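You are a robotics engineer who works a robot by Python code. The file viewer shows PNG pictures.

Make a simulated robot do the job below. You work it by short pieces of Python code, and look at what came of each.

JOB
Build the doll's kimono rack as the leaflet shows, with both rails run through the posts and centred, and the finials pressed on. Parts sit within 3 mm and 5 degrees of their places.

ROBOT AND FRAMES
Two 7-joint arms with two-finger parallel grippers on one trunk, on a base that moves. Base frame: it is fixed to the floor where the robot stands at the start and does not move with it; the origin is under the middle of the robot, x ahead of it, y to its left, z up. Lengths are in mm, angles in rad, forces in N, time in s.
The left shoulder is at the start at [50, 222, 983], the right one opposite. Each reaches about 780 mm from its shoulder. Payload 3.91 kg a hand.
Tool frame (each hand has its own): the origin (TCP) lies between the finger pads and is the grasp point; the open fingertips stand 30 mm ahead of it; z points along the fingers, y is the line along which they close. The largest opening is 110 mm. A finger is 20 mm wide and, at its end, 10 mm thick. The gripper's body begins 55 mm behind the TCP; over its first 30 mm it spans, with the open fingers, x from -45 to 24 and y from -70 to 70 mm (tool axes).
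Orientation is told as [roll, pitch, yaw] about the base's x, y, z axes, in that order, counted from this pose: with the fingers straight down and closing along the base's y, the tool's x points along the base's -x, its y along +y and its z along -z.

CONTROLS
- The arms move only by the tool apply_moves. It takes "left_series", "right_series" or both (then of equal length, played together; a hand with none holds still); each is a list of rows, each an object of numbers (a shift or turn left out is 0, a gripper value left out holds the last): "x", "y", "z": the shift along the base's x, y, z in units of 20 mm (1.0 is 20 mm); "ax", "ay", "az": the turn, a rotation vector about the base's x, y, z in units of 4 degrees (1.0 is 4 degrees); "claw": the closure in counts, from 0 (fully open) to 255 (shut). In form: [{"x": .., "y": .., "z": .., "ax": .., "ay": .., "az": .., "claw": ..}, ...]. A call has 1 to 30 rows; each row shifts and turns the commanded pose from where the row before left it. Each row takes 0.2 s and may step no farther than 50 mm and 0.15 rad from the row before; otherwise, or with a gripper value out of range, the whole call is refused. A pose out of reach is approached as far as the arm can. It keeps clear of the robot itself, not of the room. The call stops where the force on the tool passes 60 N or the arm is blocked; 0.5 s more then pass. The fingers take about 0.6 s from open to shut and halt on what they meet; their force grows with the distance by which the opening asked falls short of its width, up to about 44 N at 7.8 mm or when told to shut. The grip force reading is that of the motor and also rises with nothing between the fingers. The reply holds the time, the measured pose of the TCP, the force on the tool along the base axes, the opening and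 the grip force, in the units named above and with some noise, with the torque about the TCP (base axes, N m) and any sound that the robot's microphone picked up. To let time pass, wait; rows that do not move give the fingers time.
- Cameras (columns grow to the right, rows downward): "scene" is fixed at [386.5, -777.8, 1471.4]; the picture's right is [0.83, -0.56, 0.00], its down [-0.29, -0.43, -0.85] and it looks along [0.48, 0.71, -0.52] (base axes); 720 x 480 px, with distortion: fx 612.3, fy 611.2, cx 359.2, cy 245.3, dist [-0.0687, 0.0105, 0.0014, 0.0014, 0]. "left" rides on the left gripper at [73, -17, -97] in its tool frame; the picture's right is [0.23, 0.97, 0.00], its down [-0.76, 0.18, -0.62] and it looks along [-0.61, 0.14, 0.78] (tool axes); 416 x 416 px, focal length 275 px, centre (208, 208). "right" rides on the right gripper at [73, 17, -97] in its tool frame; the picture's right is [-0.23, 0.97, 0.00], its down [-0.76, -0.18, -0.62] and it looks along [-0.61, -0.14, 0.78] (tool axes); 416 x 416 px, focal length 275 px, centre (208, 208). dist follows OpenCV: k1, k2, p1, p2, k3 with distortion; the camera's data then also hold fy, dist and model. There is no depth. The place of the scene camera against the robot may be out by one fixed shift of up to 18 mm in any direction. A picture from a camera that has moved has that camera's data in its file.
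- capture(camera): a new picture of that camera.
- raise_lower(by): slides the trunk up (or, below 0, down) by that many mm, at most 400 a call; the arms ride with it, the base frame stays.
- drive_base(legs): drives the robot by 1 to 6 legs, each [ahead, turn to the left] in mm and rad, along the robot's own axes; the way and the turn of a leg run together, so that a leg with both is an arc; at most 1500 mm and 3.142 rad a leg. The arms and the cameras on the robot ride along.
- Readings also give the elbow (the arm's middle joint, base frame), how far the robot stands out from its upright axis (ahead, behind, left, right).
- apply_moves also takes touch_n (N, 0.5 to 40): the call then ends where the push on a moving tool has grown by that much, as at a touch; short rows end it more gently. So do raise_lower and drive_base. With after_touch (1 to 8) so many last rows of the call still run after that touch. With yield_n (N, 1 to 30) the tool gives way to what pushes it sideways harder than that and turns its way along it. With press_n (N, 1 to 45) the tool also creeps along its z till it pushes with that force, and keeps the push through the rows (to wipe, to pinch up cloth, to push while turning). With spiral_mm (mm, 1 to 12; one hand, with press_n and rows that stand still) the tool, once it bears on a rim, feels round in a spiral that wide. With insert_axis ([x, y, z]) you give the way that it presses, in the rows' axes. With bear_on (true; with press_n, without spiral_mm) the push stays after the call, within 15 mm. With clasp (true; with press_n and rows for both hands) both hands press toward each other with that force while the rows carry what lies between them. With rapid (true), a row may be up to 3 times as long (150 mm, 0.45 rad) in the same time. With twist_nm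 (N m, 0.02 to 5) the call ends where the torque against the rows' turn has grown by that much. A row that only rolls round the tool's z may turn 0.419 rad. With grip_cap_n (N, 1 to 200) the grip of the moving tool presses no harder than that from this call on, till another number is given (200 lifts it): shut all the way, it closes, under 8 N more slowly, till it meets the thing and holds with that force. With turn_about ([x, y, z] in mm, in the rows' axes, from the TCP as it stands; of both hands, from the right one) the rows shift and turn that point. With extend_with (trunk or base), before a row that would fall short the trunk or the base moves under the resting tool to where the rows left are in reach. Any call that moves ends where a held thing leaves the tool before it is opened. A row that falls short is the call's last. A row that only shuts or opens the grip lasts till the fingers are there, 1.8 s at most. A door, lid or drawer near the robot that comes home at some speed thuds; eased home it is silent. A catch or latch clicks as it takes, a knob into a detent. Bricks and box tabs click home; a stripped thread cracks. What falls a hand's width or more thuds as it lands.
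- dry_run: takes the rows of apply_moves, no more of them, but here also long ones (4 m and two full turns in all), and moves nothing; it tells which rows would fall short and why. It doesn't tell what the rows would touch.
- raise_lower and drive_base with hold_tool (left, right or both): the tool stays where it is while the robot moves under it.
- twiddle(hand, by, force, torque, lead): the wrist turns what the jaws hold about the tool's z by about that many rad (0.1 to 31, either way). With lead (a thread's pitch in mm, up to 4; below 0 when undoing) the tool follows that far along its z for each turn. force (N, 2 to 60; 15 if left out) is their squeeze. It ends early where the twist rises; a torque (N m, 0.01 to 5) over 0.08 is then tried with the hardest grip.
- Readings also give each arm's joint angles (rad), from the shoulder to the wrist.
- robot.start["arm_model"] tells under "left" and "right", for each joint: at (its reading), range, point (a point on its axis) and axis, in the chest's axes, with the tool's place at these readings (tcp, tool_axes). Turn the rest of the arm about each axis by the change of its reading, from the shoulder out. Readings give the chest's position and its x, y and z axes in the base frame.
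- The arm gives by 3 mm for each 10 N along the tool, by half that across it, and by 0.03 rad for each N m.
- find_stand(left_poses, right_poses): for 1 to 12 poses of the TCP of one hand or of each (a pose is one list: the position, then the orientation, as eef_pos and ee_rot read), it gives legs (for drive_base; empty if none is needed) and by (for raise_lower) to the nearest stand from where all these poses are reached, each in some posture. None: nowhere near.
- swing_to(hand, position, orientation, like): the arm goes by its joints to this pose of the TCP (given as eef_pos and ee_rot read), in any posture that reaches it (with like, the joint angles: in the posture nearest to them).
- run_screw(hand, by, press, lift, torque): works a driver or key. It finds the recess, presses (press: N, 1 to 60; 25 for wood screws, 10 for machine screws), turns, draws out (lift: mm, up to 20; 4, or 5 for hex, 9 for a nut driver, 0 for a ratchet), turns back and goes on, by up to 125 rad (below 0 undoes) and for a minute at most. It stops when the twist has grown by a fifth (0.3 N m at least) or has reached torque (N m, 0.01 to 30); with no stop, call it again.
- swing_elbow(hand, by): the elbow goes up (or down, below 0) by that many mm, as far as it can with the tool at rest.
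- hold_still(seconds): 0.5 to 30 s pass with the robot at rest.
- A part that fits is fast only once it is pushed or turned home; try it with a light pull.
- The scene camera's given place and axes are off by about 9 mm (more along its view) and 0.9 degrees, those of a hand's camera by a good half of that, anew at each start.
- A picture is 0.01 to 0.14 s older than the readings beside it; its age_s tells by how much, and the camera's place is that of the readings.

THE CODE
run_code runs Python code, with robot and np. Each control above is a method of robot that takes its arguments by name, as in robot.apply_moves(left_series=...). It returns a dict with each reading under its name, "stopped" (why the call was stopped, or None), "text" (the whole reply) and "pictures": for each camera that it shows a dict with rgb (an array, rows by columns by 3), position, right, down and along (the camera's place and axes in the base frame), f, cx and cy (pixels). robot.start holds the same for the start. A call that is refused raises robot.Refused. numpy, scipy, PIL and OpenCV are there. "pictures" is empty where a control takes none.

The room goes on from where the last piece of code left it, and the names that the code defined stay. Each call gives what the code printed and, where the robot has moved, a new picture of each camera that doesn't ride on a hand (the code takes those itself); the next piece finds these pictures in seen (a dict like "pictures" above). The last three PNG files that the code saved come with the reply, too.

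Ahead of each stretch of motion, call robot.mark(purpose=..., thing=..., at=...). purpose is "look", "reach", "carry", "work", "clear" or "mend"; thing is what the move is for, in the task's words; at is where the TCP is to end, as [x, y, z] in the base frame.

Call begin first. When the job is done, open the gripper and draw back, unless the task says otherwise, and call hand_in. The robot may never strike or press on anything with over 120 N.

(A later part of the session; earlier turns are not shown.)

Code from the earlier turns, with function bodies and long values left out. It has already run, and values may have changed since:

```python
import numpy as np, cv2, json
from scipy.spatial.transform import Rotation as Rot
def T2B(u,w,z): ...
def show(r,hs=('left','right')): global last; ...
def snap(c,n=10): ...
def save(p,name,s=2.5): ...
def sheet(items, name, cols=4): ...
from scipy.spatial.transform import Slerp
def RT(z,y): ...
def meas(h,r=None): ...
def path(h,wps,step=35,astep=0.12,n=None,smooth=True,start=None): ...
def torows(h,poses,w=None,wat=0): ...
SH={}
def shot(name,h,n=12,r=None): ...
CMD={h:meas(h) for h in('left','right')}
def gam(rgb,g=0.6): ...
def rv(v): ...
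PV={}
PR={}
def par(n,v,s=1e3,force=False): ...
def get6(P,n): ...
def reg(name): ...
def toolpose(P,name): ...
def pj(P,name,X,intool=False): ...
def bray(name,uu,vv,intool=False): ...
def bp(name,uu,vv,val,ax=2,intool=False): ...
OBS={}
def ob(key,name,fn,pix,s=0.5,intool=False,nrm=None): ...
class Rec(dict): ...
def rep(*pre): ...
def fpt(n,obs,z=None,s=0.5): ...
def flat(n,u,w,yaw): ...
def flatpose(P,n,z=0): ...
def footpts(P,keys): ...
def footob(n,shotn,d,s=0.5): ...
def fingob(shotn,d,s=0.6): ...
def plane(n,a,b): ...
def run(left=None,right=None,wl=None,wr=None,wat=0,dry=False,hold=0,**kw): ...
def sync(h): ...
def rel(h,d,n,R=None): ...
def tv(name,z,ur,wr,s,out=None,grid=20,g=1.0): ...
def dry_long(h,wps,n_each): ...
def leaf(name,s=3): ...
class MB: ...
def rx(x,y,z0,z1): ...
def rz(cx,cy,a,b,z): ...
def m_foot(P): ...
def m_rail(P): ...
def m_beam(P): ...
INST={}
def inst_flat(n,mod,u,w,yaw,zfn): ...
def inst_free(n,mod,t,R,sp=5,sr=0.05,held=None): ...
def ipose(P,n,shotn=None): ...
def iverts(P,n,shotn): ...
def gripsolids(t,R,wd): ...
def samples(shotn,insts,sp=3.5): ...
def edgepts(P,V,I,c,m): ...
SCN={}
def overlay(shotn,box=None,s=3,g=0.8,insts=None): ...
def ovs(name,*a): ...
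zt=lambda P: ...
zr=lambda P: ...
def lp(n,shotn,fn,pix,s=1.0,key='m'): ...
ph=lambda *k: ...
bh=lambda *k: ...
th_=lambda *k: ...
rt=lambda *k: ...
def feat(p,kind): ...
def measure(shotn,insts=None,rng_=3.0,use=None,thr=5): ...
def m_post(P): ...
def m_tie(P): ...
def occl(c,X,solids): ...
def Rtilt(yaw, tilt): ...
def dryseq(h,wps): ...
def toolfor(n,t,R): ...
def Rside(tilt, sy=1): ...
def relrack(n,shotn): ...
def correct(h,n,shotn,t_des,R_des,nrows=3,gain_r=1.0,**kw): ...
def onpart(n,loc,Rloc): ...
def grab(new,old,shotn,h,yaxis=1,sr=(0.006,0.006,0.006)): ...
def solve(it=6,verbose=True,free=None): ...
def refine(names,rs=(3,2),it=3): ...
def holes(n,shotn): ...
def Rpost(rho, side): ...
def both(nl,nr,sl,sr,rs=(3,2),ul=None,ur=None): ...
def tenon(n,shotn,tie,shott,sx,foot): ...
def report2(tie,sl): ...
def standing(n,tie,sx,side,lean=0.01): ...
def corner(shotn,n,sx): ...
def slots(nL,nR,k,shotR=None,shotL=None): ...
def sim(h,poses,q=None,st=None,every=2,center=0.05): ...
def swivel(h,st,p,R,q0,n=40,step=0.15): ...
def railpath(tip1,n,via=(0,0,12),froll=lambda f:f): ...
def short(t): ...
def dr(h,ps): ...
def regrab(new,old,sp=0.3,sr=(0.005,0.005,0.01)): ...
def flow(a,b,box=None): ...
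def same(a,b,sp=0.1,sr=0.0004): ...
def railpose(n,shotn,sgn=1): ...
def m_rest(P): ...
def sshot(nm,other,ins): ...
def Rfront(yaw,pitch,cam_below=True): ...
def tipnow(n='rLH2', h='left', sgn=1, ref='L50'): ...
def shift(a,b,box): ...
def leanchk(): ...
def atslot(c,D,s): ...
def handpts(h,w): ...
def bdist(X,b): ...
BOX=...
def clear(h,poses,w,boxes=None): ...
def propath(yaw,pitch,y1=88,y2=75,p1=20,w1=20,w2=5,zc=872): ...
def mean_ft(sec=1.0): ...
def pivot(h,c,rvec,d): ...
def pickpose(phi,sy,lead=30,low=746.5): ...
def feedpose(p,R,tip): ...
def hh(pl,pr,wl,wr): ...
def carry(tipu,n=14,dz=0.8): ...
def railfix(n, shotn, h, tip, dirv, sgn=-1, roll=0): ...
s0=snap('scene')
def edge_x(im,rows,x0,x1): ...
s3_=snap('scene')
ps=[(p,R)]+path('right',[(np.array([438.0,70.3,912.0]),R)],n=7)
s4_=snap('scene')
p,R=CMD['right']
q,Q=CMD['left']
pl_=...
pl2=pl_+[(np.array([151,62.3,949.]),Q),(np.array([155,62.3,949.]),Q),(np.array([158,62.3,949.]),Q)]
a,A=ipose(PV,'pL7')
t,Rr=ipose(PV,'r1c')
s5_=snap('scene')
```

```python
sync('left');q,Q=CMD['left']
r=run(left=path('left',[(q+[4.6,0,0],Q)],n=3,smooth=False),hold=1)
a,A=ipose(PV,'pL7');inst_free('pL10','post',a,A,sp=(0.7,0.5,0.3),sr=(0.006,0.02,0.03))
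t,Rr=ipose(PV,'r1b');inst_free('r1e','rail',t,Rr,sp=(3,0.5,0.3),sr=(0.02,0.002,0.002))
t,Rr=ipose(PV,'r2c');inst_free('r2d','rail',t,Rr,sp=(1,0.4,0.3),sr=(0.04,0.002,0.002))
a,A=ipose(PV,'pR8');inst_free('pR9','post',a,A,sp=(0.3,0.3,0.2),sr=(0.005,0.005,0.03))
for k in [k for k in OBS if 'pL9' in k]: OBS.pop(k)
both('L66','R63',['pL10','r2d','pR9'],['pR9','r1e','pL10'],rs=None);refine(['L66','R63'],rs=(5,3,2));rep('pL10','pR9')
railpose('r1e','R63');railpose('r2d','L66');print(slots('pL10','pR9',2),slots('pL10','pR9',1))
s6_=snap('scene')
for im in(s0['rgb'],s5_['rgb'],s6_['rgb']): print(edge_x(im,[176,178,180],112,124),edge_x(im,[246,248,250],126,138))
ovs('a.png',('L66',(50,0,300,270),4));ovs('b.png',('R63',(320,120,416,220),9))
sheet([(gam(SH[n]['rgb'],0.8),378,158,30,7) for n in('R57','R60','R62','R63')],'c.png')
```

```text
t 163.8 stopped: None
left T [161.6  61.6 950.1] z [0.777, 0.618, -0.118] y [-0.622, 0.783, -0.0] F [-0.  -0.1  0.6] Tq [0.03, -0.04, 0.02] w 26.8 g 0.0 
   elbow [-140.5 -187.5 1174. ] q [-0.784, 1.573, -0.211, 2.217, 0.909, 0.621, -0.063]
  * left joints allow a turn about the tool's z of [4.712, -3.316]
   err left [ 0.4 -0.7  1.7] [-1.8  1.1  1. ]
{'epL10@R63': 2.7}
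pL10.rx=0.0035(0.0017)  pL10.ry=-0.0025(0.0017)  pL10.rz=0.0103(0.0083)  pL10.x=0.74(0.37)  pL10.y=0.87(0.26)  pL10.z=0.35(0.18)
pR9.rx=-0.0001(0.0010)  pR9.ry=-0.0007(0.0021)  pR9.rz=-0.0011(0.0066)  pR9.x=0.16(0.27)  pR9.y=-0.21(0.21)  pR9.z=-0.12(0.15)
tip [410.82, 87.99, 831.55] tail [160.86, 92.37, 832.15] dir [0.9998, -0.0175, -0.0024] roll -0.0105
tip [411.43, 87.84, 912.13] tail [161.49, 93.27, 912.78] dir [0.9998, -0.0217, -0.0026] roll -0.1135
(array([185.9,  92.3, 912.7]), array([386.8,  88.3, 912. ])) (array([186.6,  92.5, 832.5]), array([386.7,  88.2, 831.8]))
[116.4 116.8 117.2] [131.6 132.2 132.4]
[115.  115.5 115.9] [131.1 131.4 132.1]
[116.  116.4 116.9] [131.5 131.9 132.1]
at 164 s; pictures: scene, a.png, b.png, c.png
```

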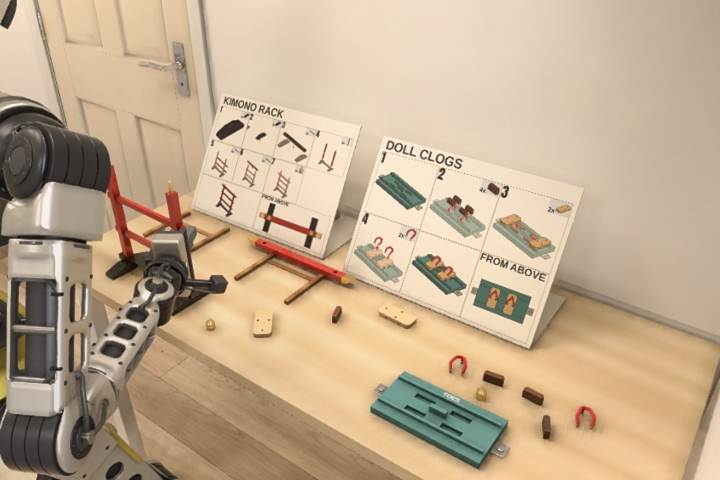

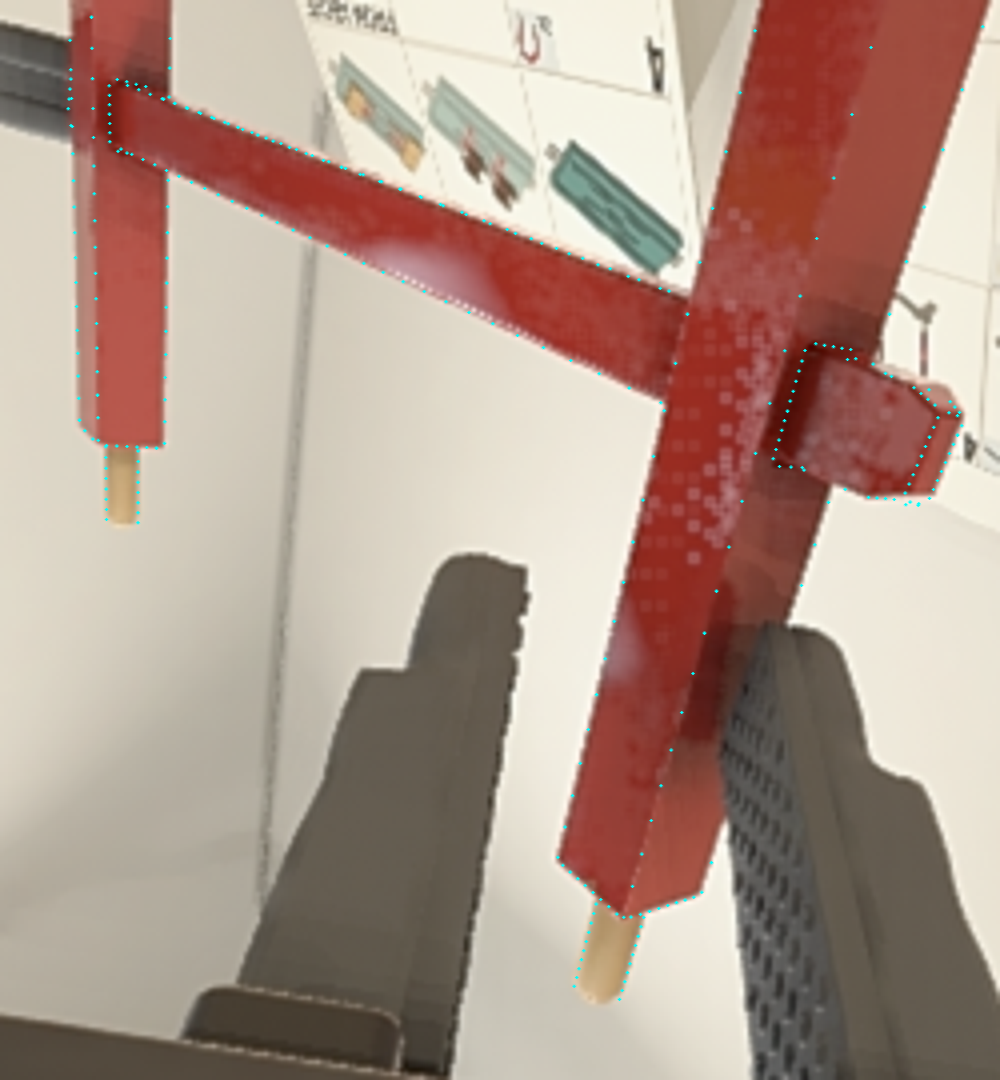

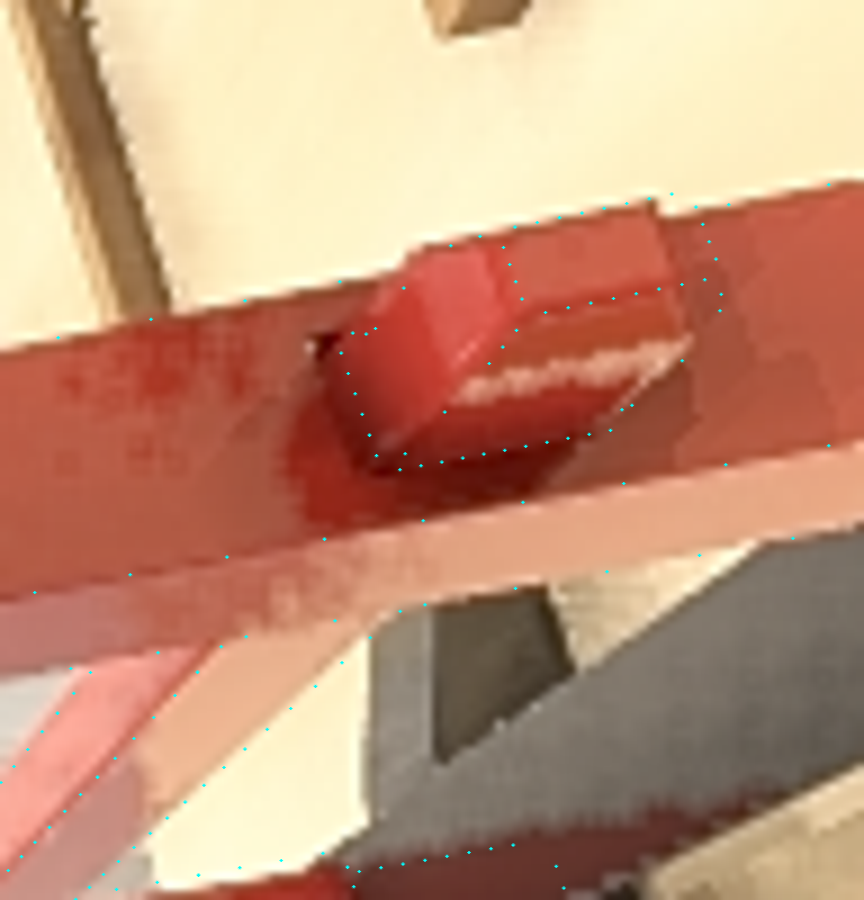

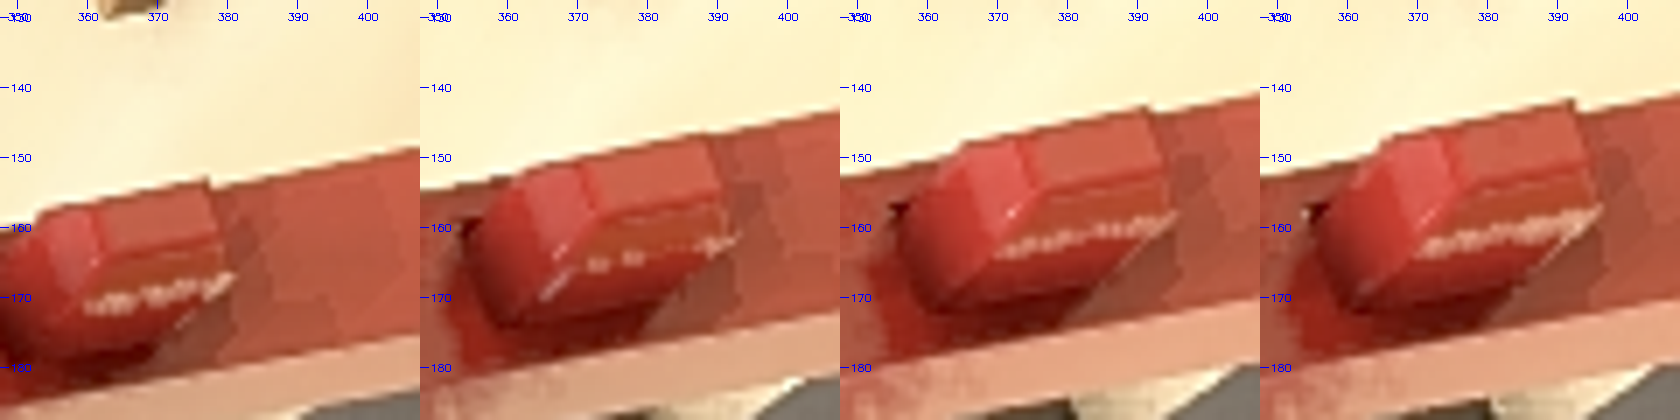

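```python
def beampick(off=52,tipz=752.5):
    t,Rr=ipose(PV,'beam0');ex=Rr[:,0]*np.sign(Rr[0,0]);ey=np.cross([0,0,1],ex);R=RT([0,0,-1],-ey)
    p=t+off*ex;p[2]=tipz+30;return p,R
pB,RB=beampick();print(pB,RB)
def dowel(n,shotn=None):
    t,R=ipose(PV,n,shotn);return t+R@[PV['post.L'],0,0],t+R@[PV['post.L']+PV['post.dl'],0,0]
print(dowel('pL10'),dowel('pR9'))
sync('right');p,R=CMD['right'];sl=Slerp([0,1],Rot.from_matrix([R,RB]))
pr_=path('right',[(p+[22,-2,0],R),(np.array([510,130,912.]),sl(0.35).as_matrix()),(np.array([530,250,880.]),sl(0.85).as_matrix()),(pB+[0,0,45],RB)],step=36,astep=0.135)
BOX['postL']=((177,84,772),(194,100,1008))
clear('right',pr_,30);print(len(pr_))
Rpl=rv([0,0,-0.03])@RB
ps=pr_+[(pB,RB),(pB+[0,-10,120],RB),(np.array([480,220,1000.]),RB),(np.array([400,130,1050.]),Rpl),(np.array([338,89,1050.]),Rpl),(np.array([338,89,1010.]),Rpl)]
print(robot.dry_run(right_series=torows('right',ps))['text'])
sim('right',ps,every=3)
def leaf(poses,h='right',w=30):
    HP=np.vstack(list(handpts(h,w).values()));return [round(float(((348+0.545*(Y[:,2]-746)-Y[:,1])*0.878).min()),1) for Y in(p+HP@R.T for p,R in poses)]
print(leaf(ps))
```

```text
[530.4 315.2 782.5] [[ 1.  0.  0.]
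 [ 0. -1.  0.]
 [ 0.  0. -1.]]
(array([185.4,  92.1, 982.6]), array([ 185.2,   92. , 1008.5])) (array([386.8,  88.5, 981.9]), array([ 386.9,   88.5, 1007.9]))
fing-rail2 16.4@1  fing-beam 23.6@15
15
every row is in reach
1 [453.  68. 913.] [-0.6, 0.34, -0.35, 2.2, -1.18, 0.14, -0.34] 0.0 elbow [ 689. -346.  946.]
4 [491. 107. 912.] [-0.02, 0.93, -0.86, 2.35, -0.48, -0.64, -0.36] 0.0 elbow [ 828. -193. 1001.]
7 [514. 155. 905.] [0.41, 0.93, -0.96, 2.29, 0.25, -1.0, -0.58] 0.0 elbow [ 827. -117. 1020.]
10 [524. 211. 890.] [0.71, 0.73, -0.98, 1.97, 0.7, -1.33, -0.73] 0.0 elbow [ 787.  -43. 1022.]
13 [530. 275. 860.] [0.93, 0.47, -1.03, 1.39, 0.92, -1.52, -0.9] 0.0 elbow [ 719.   23. 1035.]
16 [530. 315. 782.] [1.01, 0.17, -1.08, 0.69, 0.94, -1.37, -1.15] 0.0 elbow [ 634.   55. 1042.]
19 [ 400.  130. 1050.] [1.34, 0.28, -1.15, 1.83, 1.43, -1.96, -0.08] 0.0 elbow [ 664.   84. 1132.]
21 [ 338.   89. 1010.] [1.32, 0.12, -1.3, 1.83, 1.38, -1.86, 0.09] 0.0 elbow [ 616.   89. 1122.]
[287.5, 277.8, 266.8, 256.3, 246.5, 230.5, 209.1, 188.4, 168.3, 148.8, 130.0, 111.9, 80.0, 47.5, 31.4, 9.8, 76.0, 197.5, 300.4, 336.4, 317.3]
at 164 s; pictures: scene
```

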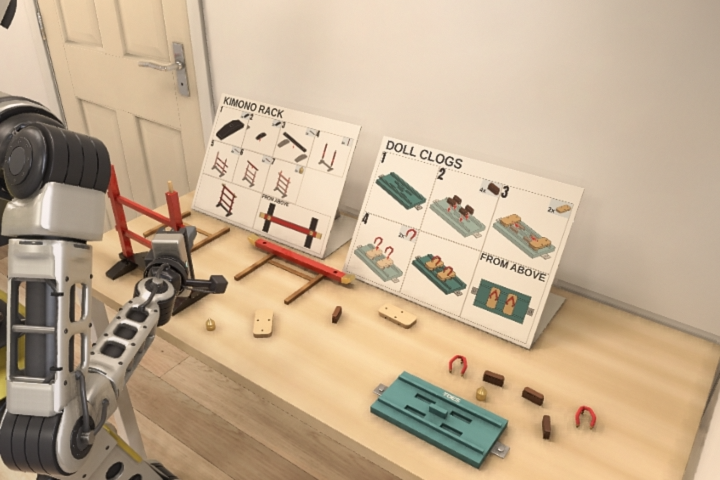

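```python
print(dr('right',pr_))
robot.mark(purpose='reach',thing='top beam',at=T2B(*pB).tolist())
r=run(right=pr_,wr=32,wat=1)
both('L67','R64',['pL10','r2d','pR9'],['beam0'],rs=None);same('L66','L67');refine(['L67','R64'],rs=(4,3,2));rep('beam0','dR64')
ovs('a.png',('R64',None,2.5))
sshot('S11','R64',['pL10','pR9','r1e','r2d','tieJ','BF2','AF3']);ovs('b.png',('S11',(80,140,240,330),6))
```

```text
ok
t 167.3 stopped: None
right T [529.2 314.1 826.4] z [0.004, -0.002, -1.0] y [0.01, -1.0, 0.002] F [-1.2 -0.3 -0.1] Tq [-0.04, -0.01, 0.0] w 31.9 g 0.1 
   elbow [ 650.    53.3 1044.2] q [1.011, 0.223, -0.976, 0.864, 0.873, -1.525, -1.098]
  * right joints allow a turn about the tool's z of [4.538, -1.92]
   err right [-1.2 -1.1 -1.1] [-2.  -4.  -0.6]
beam0.u=478.37(0.12)  beam0.w=314.72(0.12)  beam0.yaw=0.0109(0.0006)
dR64.rx=-0.0004(0.0009)  dR64.ry=-0.0001(0.0009)  dR64.rz=0.0001(0.0008)  dR64.x=0.33(0.16)  dR64.y=-0.76(0.16)  dR64.z=0.51(0.44)
at 167 s; pictures: scene, a.png, b.png
```

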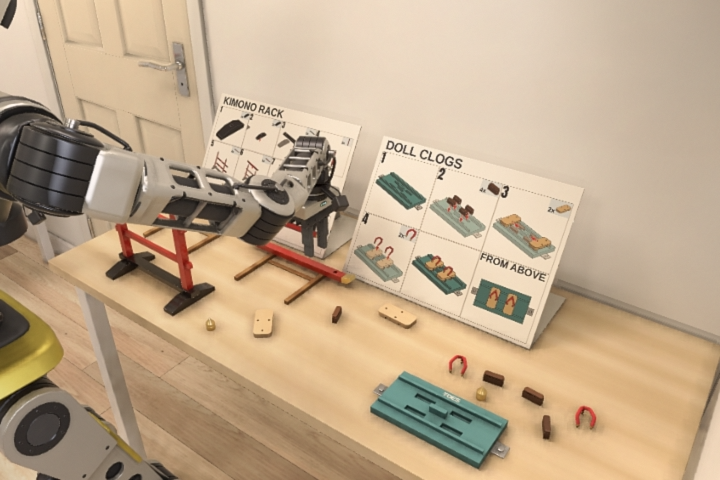

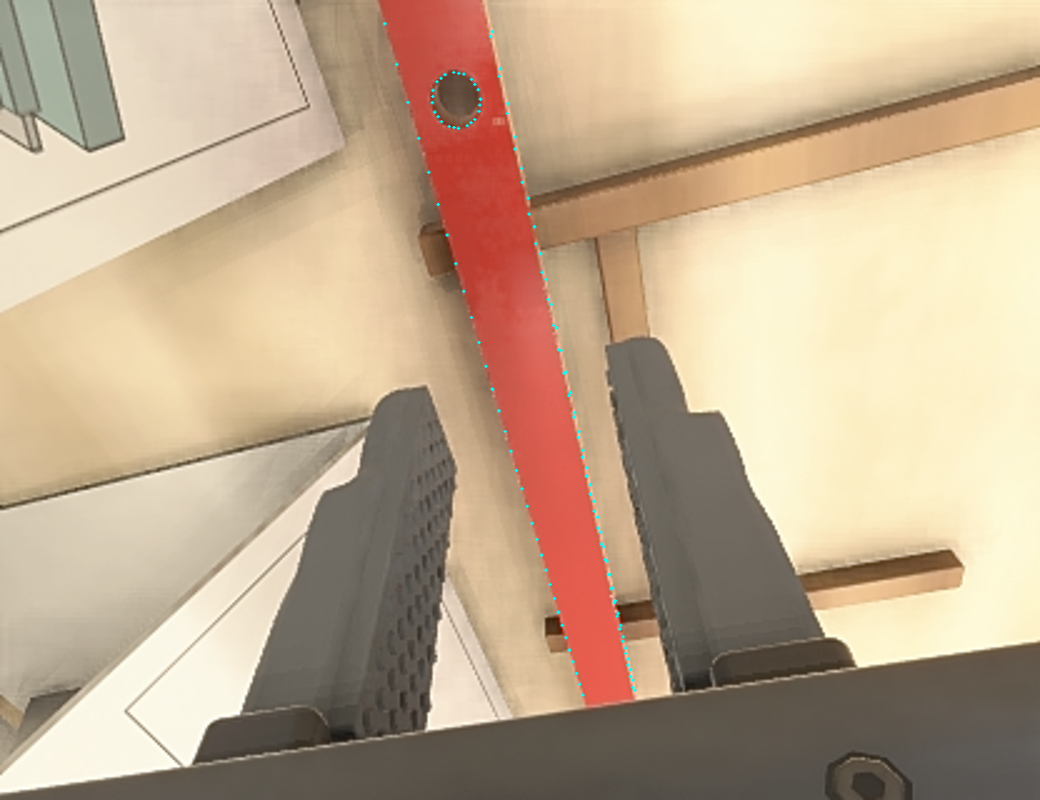

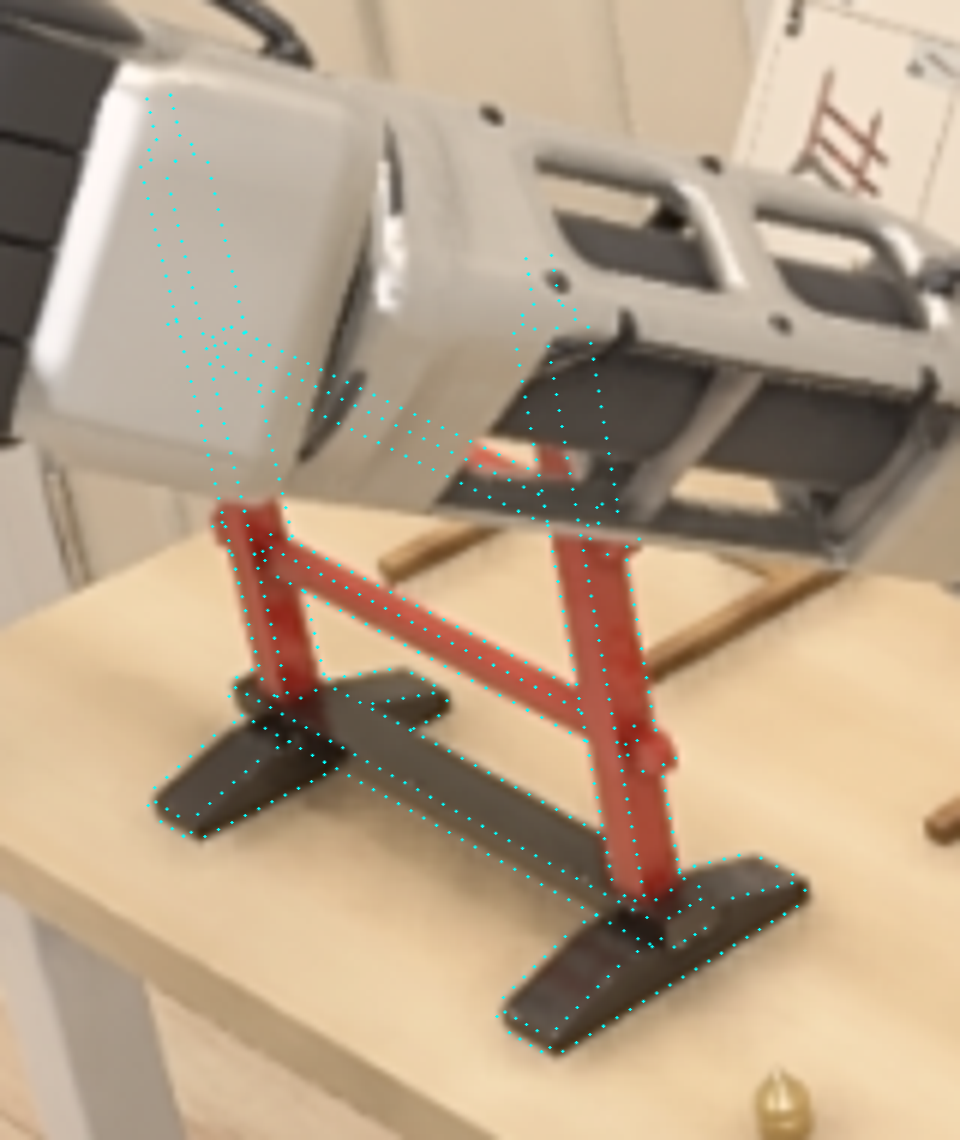

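```python
sync('right');pB,RB=beampick(51.5,752.3);t,R=toolpose(PV,'R64');m,Mm=SH['R64']['tool'];off=t-m;print(off)
r=run(right=path('right',[(pB-off*[1,1,0],RB)],n=5),wr=28)
shot('R65','right');reg('R65');SCN['R65']=(['beam0'],None);refine(['R65'],rs=(3,2))
t,R=toolpose(PV,'R65');a,A=ipose(PV,'beam0');print('TCP in beam',A.T@(t-a),np.round(A.T@R[:,1],4).tolist())
d=A.T@(t-a)
if abs(d[1])<2 and 29<d[2]<35:
    r=robot.apply_moves(right_series=[{'claw':255}]);show(r,('right',))
    shot('R66','right');reg('R66');grab('bH','beam0','R66','right');SCN['R66']=(['bH'],None);refine(['R66'],rs=(3,2));rep('bH');print(ipose(PV,'bH','R66'))
    ovs('a.png',('R66',(100,0,320,300),3))
```

```text
[ 0.8 -0.6  0.4]
t 168.6 stopped: None
right T [530.7 317.4 784.1] z [-0.0, 0.002, -1.0] y [0.011, -1.0, -0.002] F [0.2 0.2 0.2] Tq [0.01, 0.01, 0.04] w 27.8 g 0.0 
   elbow [ 625.2   55.1 1043.6] q [0.993, 0.148, -0.983, 0.663, 0.853, -1.388, -1.18]
  * right joints allow a turn about the tool's z of [4.363, -1.745]
   err right [1.7 1.6 1.8] [2.  0.  0.3]
TCP in beam [52.5  2.4 33.5] [0.0, -1.0, -0.0014]
at 169 s; pictures: scene
```

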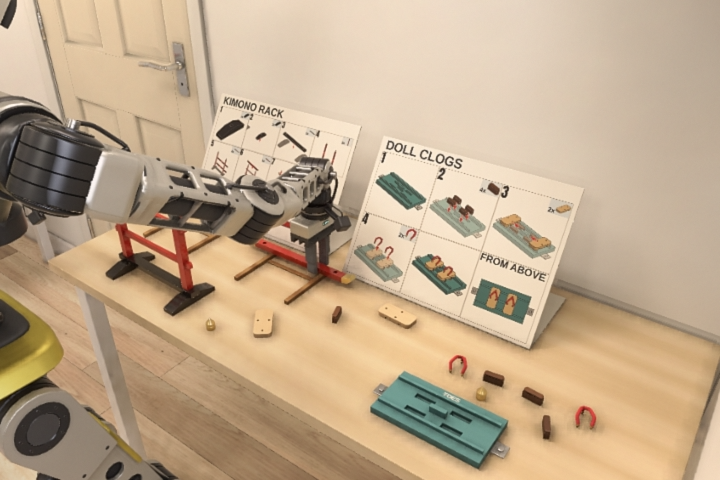

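```python
sync('right');p,R=CMD['right']
rows=torows('right',[(p+[0,-1.8,-2.2],R)])+[{'claw':255}]
r=robot.apply_moves(right_series=rows);show(r,('right',));sync('right')
shot('R66','right');reg('R66');grab('bH','beam0','R66','right');SCN['R66']=(['bH'],None);refine(['R66'],rs=(4,3,2));rep('bH');a,A=ipose(PV,'bH','R66');print(a,np.round(A,4).tolist())
t,R=toolpose(PV,'R66');print('TCP in beam',A.T@(t-a))
ovs('a.png',('R66',(100,0,320,300),3))
```

```text
t 169.3 stopped: None
right T [530.4 316.3 780.4] z [-0.002, 0.003, -1.0] y [0.011, -1.0, -0.003] F [-0.   0.5  1.1] Tq [0.0, 0.03, 0.01] w 16.6 g 44.1 
   elbow [ 627.1   52.5 1037.1] q [0.988, 0.15, -0.983, 0.667, 0.852, -1.382, -1.178]
  * right joints allow a turn about the tool's z of [4.363, -1.92]
bH.rx=0.0212(0.0045)  bH.ry=-0.0025(0.0055)  bH.rz=-0.0078(0.0015)  bH.x=0.67(0.11)  bH.y=-0.16(0.09)  bH.z=0.99(0.39)
[479.  315.5 749.7] [[0.9998, -0.0188, 0.0029], [0.0189, 0.9995, -0.0249], [-0.0024, 0.0249, 0.9997]]
TCP in beam [51.6  0.3 30.9]
at 169 s; pictures: scene, a.png
```

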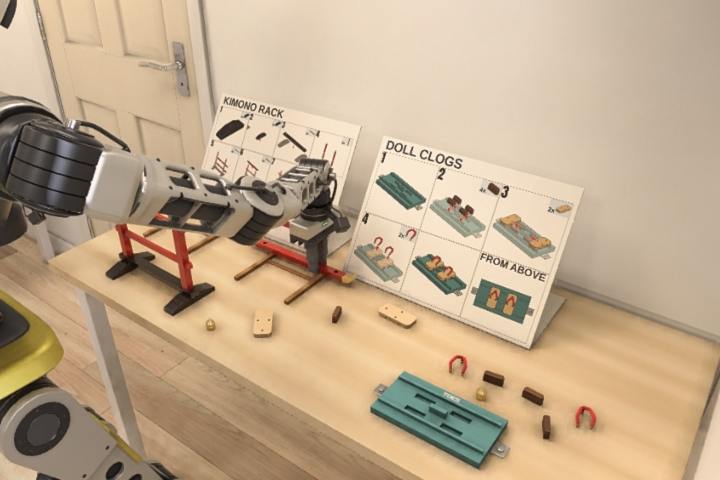

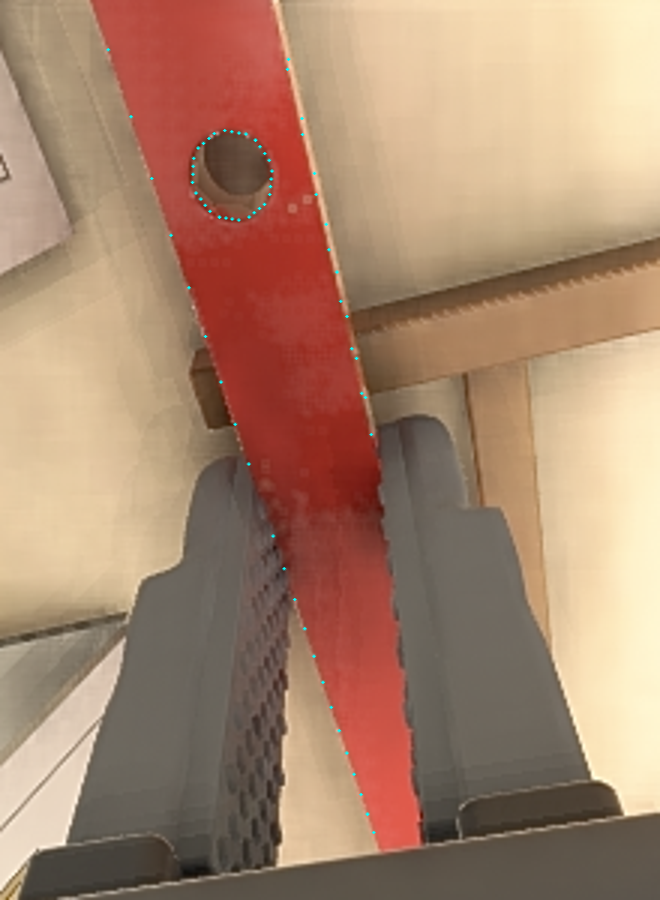

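```python
for k in [k for k in OBS if k.startswith('ebH@')]: OBS.pop(k)
grab('bH','beam0','R66','right',sr=(0.002,0.004,0.004));measure('R66',['bH'],rng_=2);solve(3,verbose=False);rep('bH')
dL,dLt=dowel('pL10');dR,dRt=dowel('pR9');ex=dRt-dLt;ex[2]=0;ex/=np.linalg.norm(ex);Rbeam=np.stack([ex,np.cross([0,0,1],ex),[0,0,1]],1);cB=(dLt+dRt)/2;print(cB,ex,np.linalg.norm(dRt-dLt))
hov=toolfor('bH',cB+[0,0,12],Rbeam);p,R=CMD['right'];sl=Slerp([0,1],Rot.from_matrix([R,hov[1]]))
ps=[(p+[0,0,10],R)];ps+=path('right',[(p+[-2,-6,60],R),(np.array([495,255,965.]),sl(0.4).as_matrix()),(np.array([430,175,1048.]),sl(0.8).as_matrix()),(hov[0]+[14,14,4],hov[1]),hov],step=36,start=ps[-1])
print(len(ps),hov[0],dr('right',ps),leaf(ps[:4],w=17));hh([CMD['left']],ps,27,17)
for q,Q in ps[8:]:
    a,A=INST['bH'][1](PV);print((q+Q@a).round(),end=' ')
robot.mark(purpose='carry',thing='top beam',at=T2B(*(hov[0]-[0,0,38])).tolist())
r=run(right=ps,hold=1)
regrab('bH2','bH',sp=0.2,sr=(0.002,0.01,0.003))
both('L68','R67',['pL10','r2d','pR9','bH2'],['bH2','pR9'],rs=None);same('L67','L68')
ovs('a.png',('L68',None,2.5));ovs('b.png',('R67',(100,0,320,300),3))
```

```text
bH.rx=0.0009(0.0020)  bH.ry=0.0005(0.0038)  bH.rz=-0.0066(0.0014)  bH.x=0.48(0.12)  bH.y=-0.04(0.09)  bH.z=0.54(0.41)
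[ 286.1   90.4 1008.2] [ 1. -0.  0.] 201.34674582721348
15 [ 338.    89.5 1050.7] ok [14.0, 24.0, 44.3, 71.0]
hand-hand [338, 335, 331, 317, 305, 296, 289, 272, 259, 250, 243, 214, 186, 159, 146]
[409. 214. 977.] [393. 193. 999.] [ 374.  172. 1018.] [ 349.  149. 1020.] [ 323.  126. 1022.] [ 298.  102. 1024.] [ 286.   90. 1020.] t 172.9 stopped: None
right T [ 337.4   87.8 1048.5] z [0.003, -0.002, -1.0] y [-0.025, -1.0, 0.002] F [-0.2 -0.6  0.5] Tq [0.01, 0.01, 0.0] w 16.6 g 44.6 
   elbow [ 623.3   94.7 1201.8] q [1.592, 0.147, -1.431, 1.813, 1.627, -1.709, 0.12]
  * right joints allow a turn about the tool's z of [2.793, -2.967]
   err right [-0.6 -1.7 -2.2] [-1.2 -5.4 -0. ]
at 173 s; pictures: scene, a.png, b.png
```

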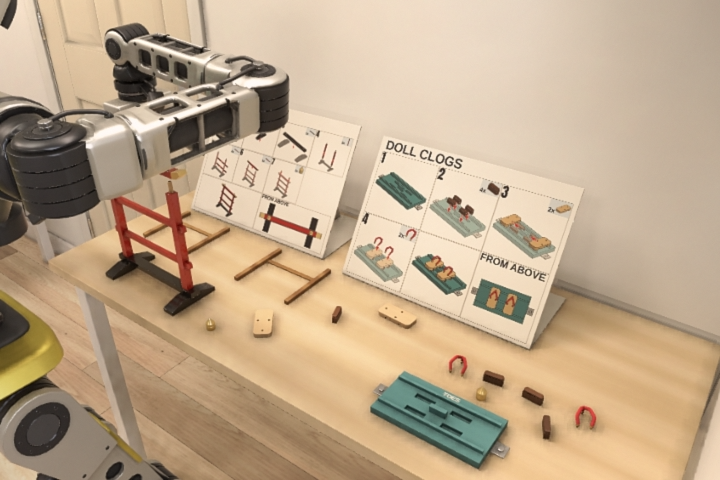

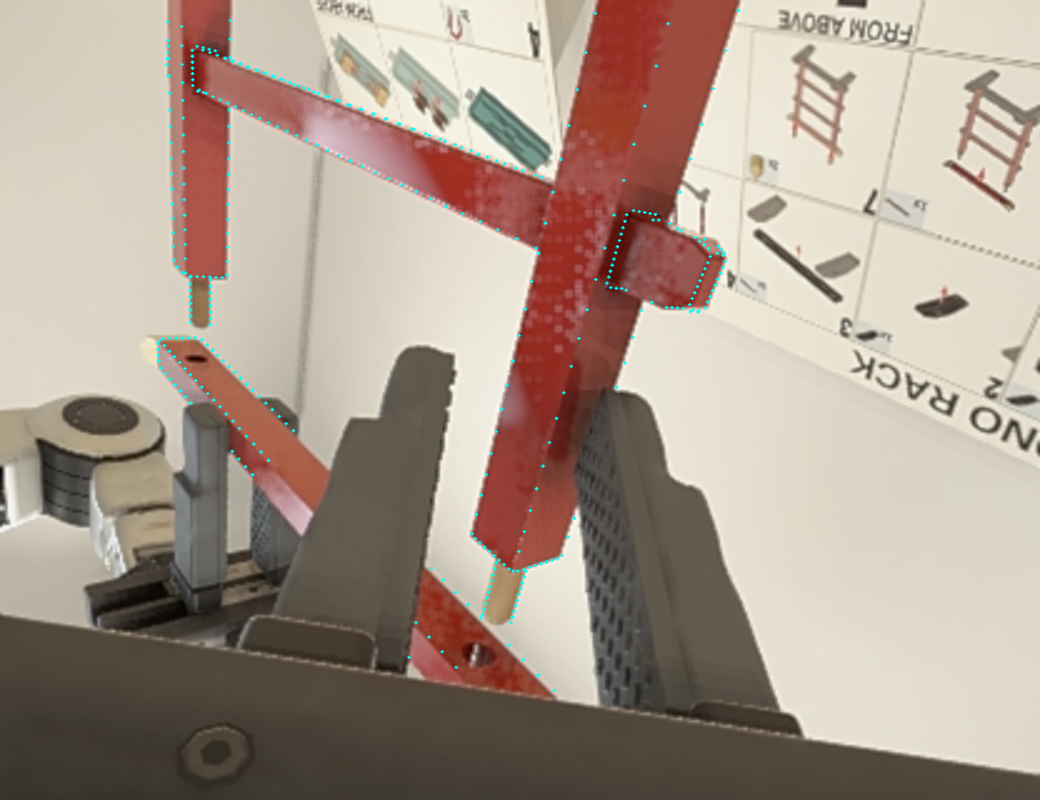

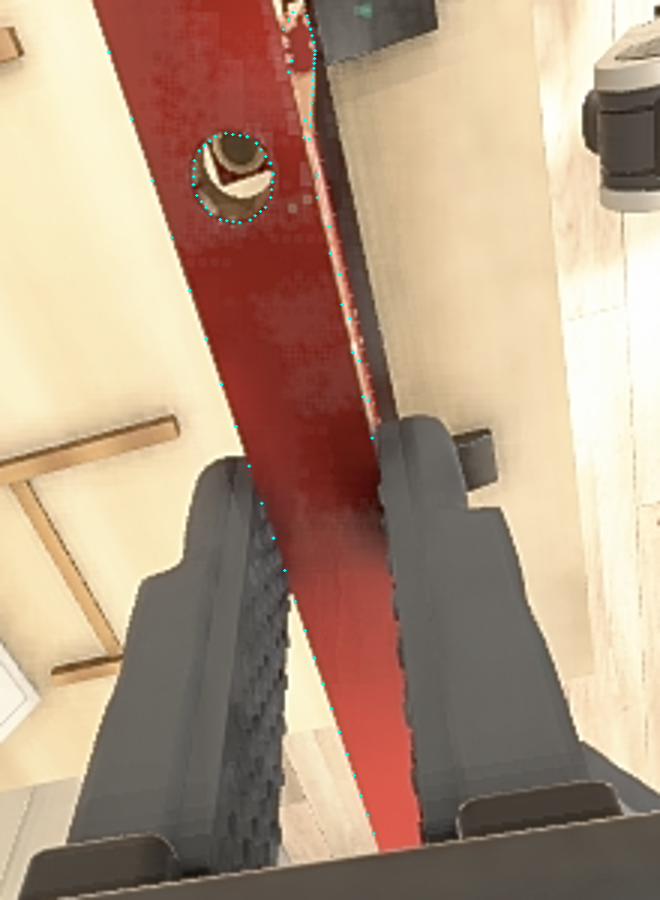

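```python
SCN['R67']=(['bH2'],None)
refine(['L68','R67'],rs=(3,2));rep('bH2','dR67','dL68')
def holes(n,shotn):
    t,R=ipose(PV,n,shotn);return [t+R@[s*PV['S']/2,0,0] for s in(-1,1)]
hL,hR=holes('bH2','R67');print(hL,dowel('pL10')[1],hR,dowel('pR9')[1])
m1=pj(PV,'L68',[hL,dowel('pL10')[1]]);m2=pj(PV,'L68',[hR,dowel('pR9')[1]]);m3=pj(PV,'R67',[hR,dowel('pR9')[1],hR+[0,0,PV['beam.H']]]);print(m1,m2,m3)
sheet([(gam(SH['L68']['rgb'],0.7),195,254,20,14,m1),(gam(SH['L68']['rgb'],0.7),79,136,20,14,m2),(gam(SH['R67']['rgb'],0.7),178,56,20,14,m3)],'a.png')
```

```text
bH2.rx=0.0015(0.0019)  bH2.ry=-0.0015(0.0021)  bH2.rz=-0.0003(0.0010)  bH2.x=0.12(0.08)  bH2.y=-0.03(0.07)  bH2.z=0.05(0.17)
dR67.rx=-0.0000(0.0009)  dR67.ry=-0.0001(0.0009)  dR67.rz=-0.0001(0.0009)  dR67.x=-0.02(0.46)  dR67.y=-0.26(0.26)  dR67.z=0.49(0.29)
dL68.rx=-0.0006(0.0006)  dL68.ry=0.0011(0.0005)  dL68.rz=0.0007(0.0005)  dL68.x=-0.16(0.25)  dL68.y=-0.18(0.20)  dL68.z=-0.46(0.17)
[ 186.3   90.5 1017.6] [ 185.6   92.3 1008.4] [ 386.2   86.8 1018.6] [ 386.8   88.6 1008. ]
[[190.9 261.7]
 [196.7 251. ]] [[ 78.1 143.1]
 [ 79.6 133.2]] [[179.4  51.8]
 [176.7  46.5]
 [176.7  58.7]]
at 173 s; pictures: a.png
```

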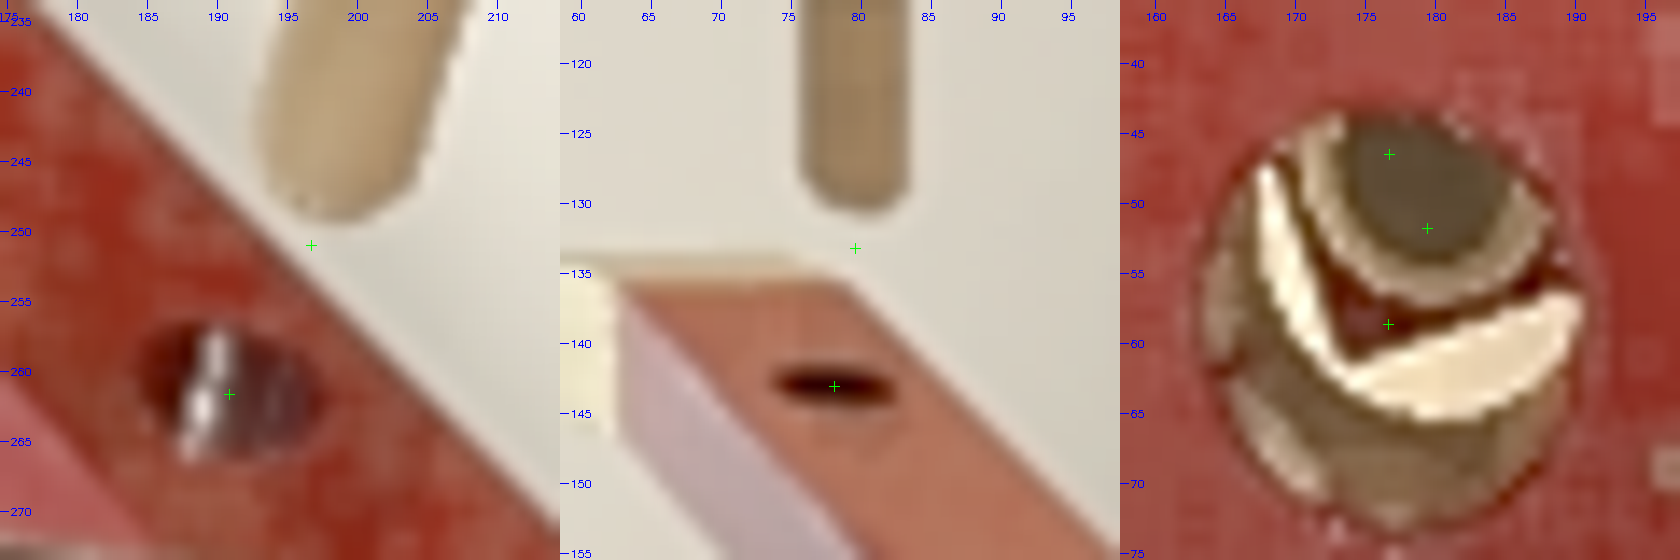

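```python
print(PR['post.dl'])
top=lambda P,n:(lambda t,R:t+R@[P['post.L']+P['post.dl'],0,0])(*ipose(P,n))
hole=lambda P,n,s,sg:(lambda t,R:t+R@[sg*P['S']/2,0,0])(*ipose(P,n,s))
par('dlv',22.5,2,force=True)
top=lambda P,n:(lambda t,R:t+R@[P['post.L']+P['dlv'],0,0])(*ipose(P,n))
ob('dowR','R67',lambda P:top(P,'pR9'),[179.3,47.2],0.6)
ob('dowR','L68',lambda P:top(P,'pR9'),[79.7,129.6],0.6)
ob('hL','L68',lambda P:hole(P,'bH2','L68',-1),[190.9,261.6],0.4);ob('hR','L68',lambda P:hole(P,'bH2','L68',1),[78.2,143.1],0.4)
solve(3,verbose=True);rep('dlv')
hL,hR=holes('bH2','R67');tL,tR=top(PV,'pL10'),top(PV,'pR9');print(hL,tL,hR,tR,pj(PV,'R67',[tR]));print('need',tL-hL,tR-hR)
```

```text
(26.0, 3)
dlv=21.99(0.59)
[ 186.7   90.7 1017.9] [ 185.6   92.4 1004.5] [ 386.6   87.1 1018.9] [ 386.4   88.5 1004. ] [[178.9  46.9]]
need [ -1.1   1.6 -13.4] [ -0.2   1.5 -14.8]
at 173 s; pictures: none, as the robot has not moved
```

```python
def posenow(n,h,ref):
    t0,R0=toolpose(PV,ref);m0,M0=SH[ref]['tool'];m,Mm=meas(h)
    t=m+(t0-m0);R=(R0@M0.T)@Mm;a,A=INST[n][1](PV);return t+R@a,R@A
def beamerr(ref):
    c,D=posenow('bH2','right',ref);e=[top(PV,n)-(c+D@[s*PV['S']/2,0,0]) for n,s in(('pL10',-1),('pR9',1))];print('need',np.round(e,2).tolist());return e
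sync('right');p,R=CMD['right']
r=run(right=path('right',[(p+[-0.6,1.0,-11.5],R)],n=3,smooth=False))
e=beamerr('R67')
both('L69','R68',['pL10','r2d','pR9','bH2'],['bH2'],rs=None);same('L68','L69')
c,D=posenow('bH2','right','R67');hL,hR=[c+D@[s*PV['S']/2,0,0] for s in(-1,1)]
m1=pj(PV,'L69',[hL,tL]);m2=pj(PV,'L69',[hR,tR]);m3=pj(PV,'R68',[hR,tR]);print(m1,m2,m3)
sheet([(gam(SH['L69']['rgb'],0.7),195,254,20,14,m1),(gam(SH['L69']['rgb'],0.7),79,136,20,14,m2),(gam(SH['R68']['rgb'],0.7),178,56,20,14,m3)],'a.png')
```

```text
t 173.7 stopped: None
right T [ 336.1   89.7 1037.3] z [0.003, -0.0, -1.0] y [-0.025, -1.0, 0.0] F [-0.8 -0.  -0.9] Tq [0.01, -0.03, 0.0] w 16.6 g 43.6 
   elbow [ 625.    96.8 1195.8] q [1.573, 0.147, -1.449, 1.812, 1.604, -1.695, 0.115]
  * right joints allow a turn about the tool's z of [2.793, -2.967]
   err right [-0.6  0.9  0.3] [ 2. -0.  0.]
need [[0.14, -0.38, -2.21], [1.0, -0.51, -3.65]]
[[197.9 248.7]
 [198.1 246.1]] [[ 80.5 133. ]
 [ 79.7 129.3]] [[179.2  51.3]
 [180.4  46.3]]
at 174 s; pictures: scene, a.png
```

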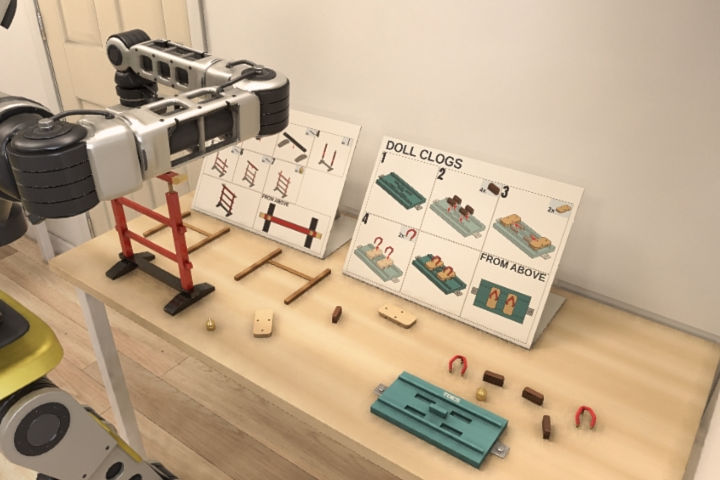

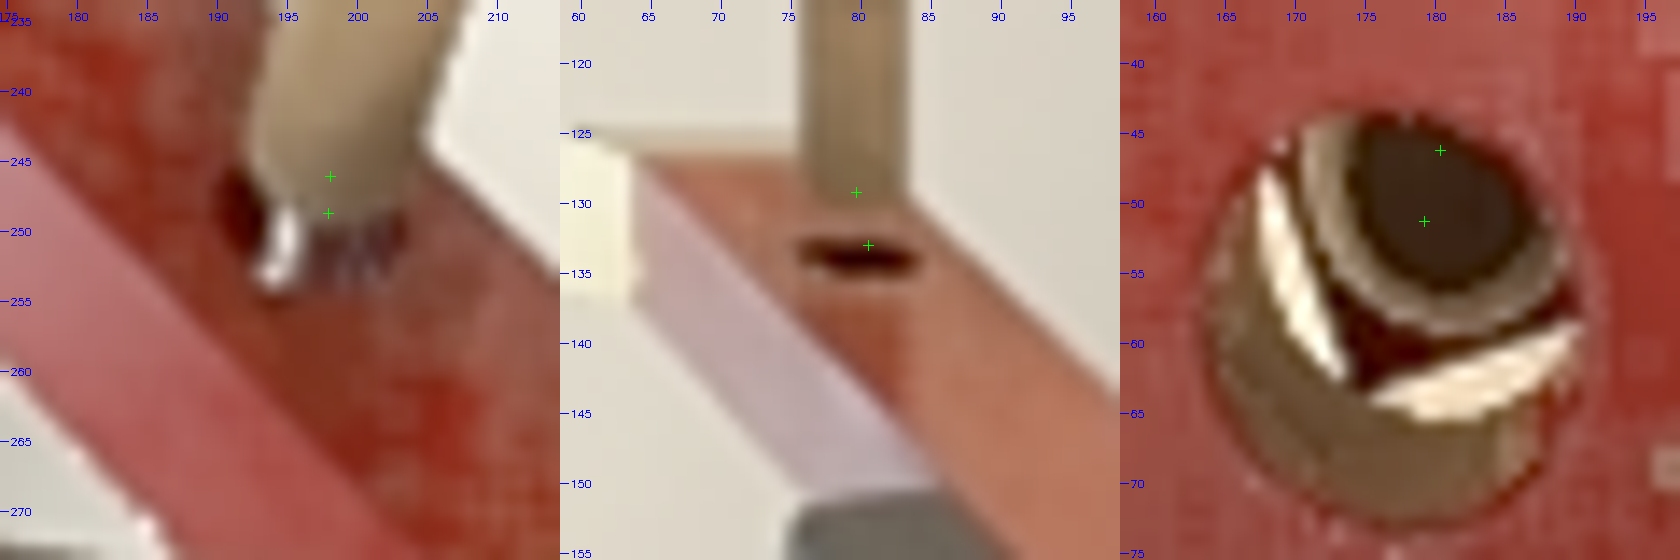

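```python
sync('right');p,R=CMD['right']
r=run(right=path('right',[(p+[0.1,-0.1,-28],R)],n=9,smooth=False),touch_n=4,hold=2)
e=beamerr('R67')
shot('L70','left');shot('R69','right');save(SH['L70'],'a.png',2.3);sheet([(gam(SH['R69']['rgb'],0.7),178,56,30,10)],'b.png')
```

```text
t 176.1 stopped: None
right T [ 338.2   89.7 1013.1] z [0.001, -0.002, -1.0] y [-0.024, -1.0, 0.002] F [ 0.5 -0.8  2.5] Tq [-0.0, 0.12, 0.03] w 16.6 g 44.2 
   elbow [ 625.1   96.9 1180.8] q [1.527, 0.155, -1.489, 1.822, 1.548, -1.655, 0.112]
  * left_mean force [-0.11, 0.09, 0.34]
  * right_mean force [-0.03, -0.28, 2.78]
  * right joints allow a turn about the tool's z of [2.967, -2.967]
   err right [1.9 0.1 3.8] [-2.  2.  1.]
need [[-1.82, -0.18, 21.68], [-0.96, -0.52, 20.65]]
at 176 s; pictures: scene, a.png, b.png
```

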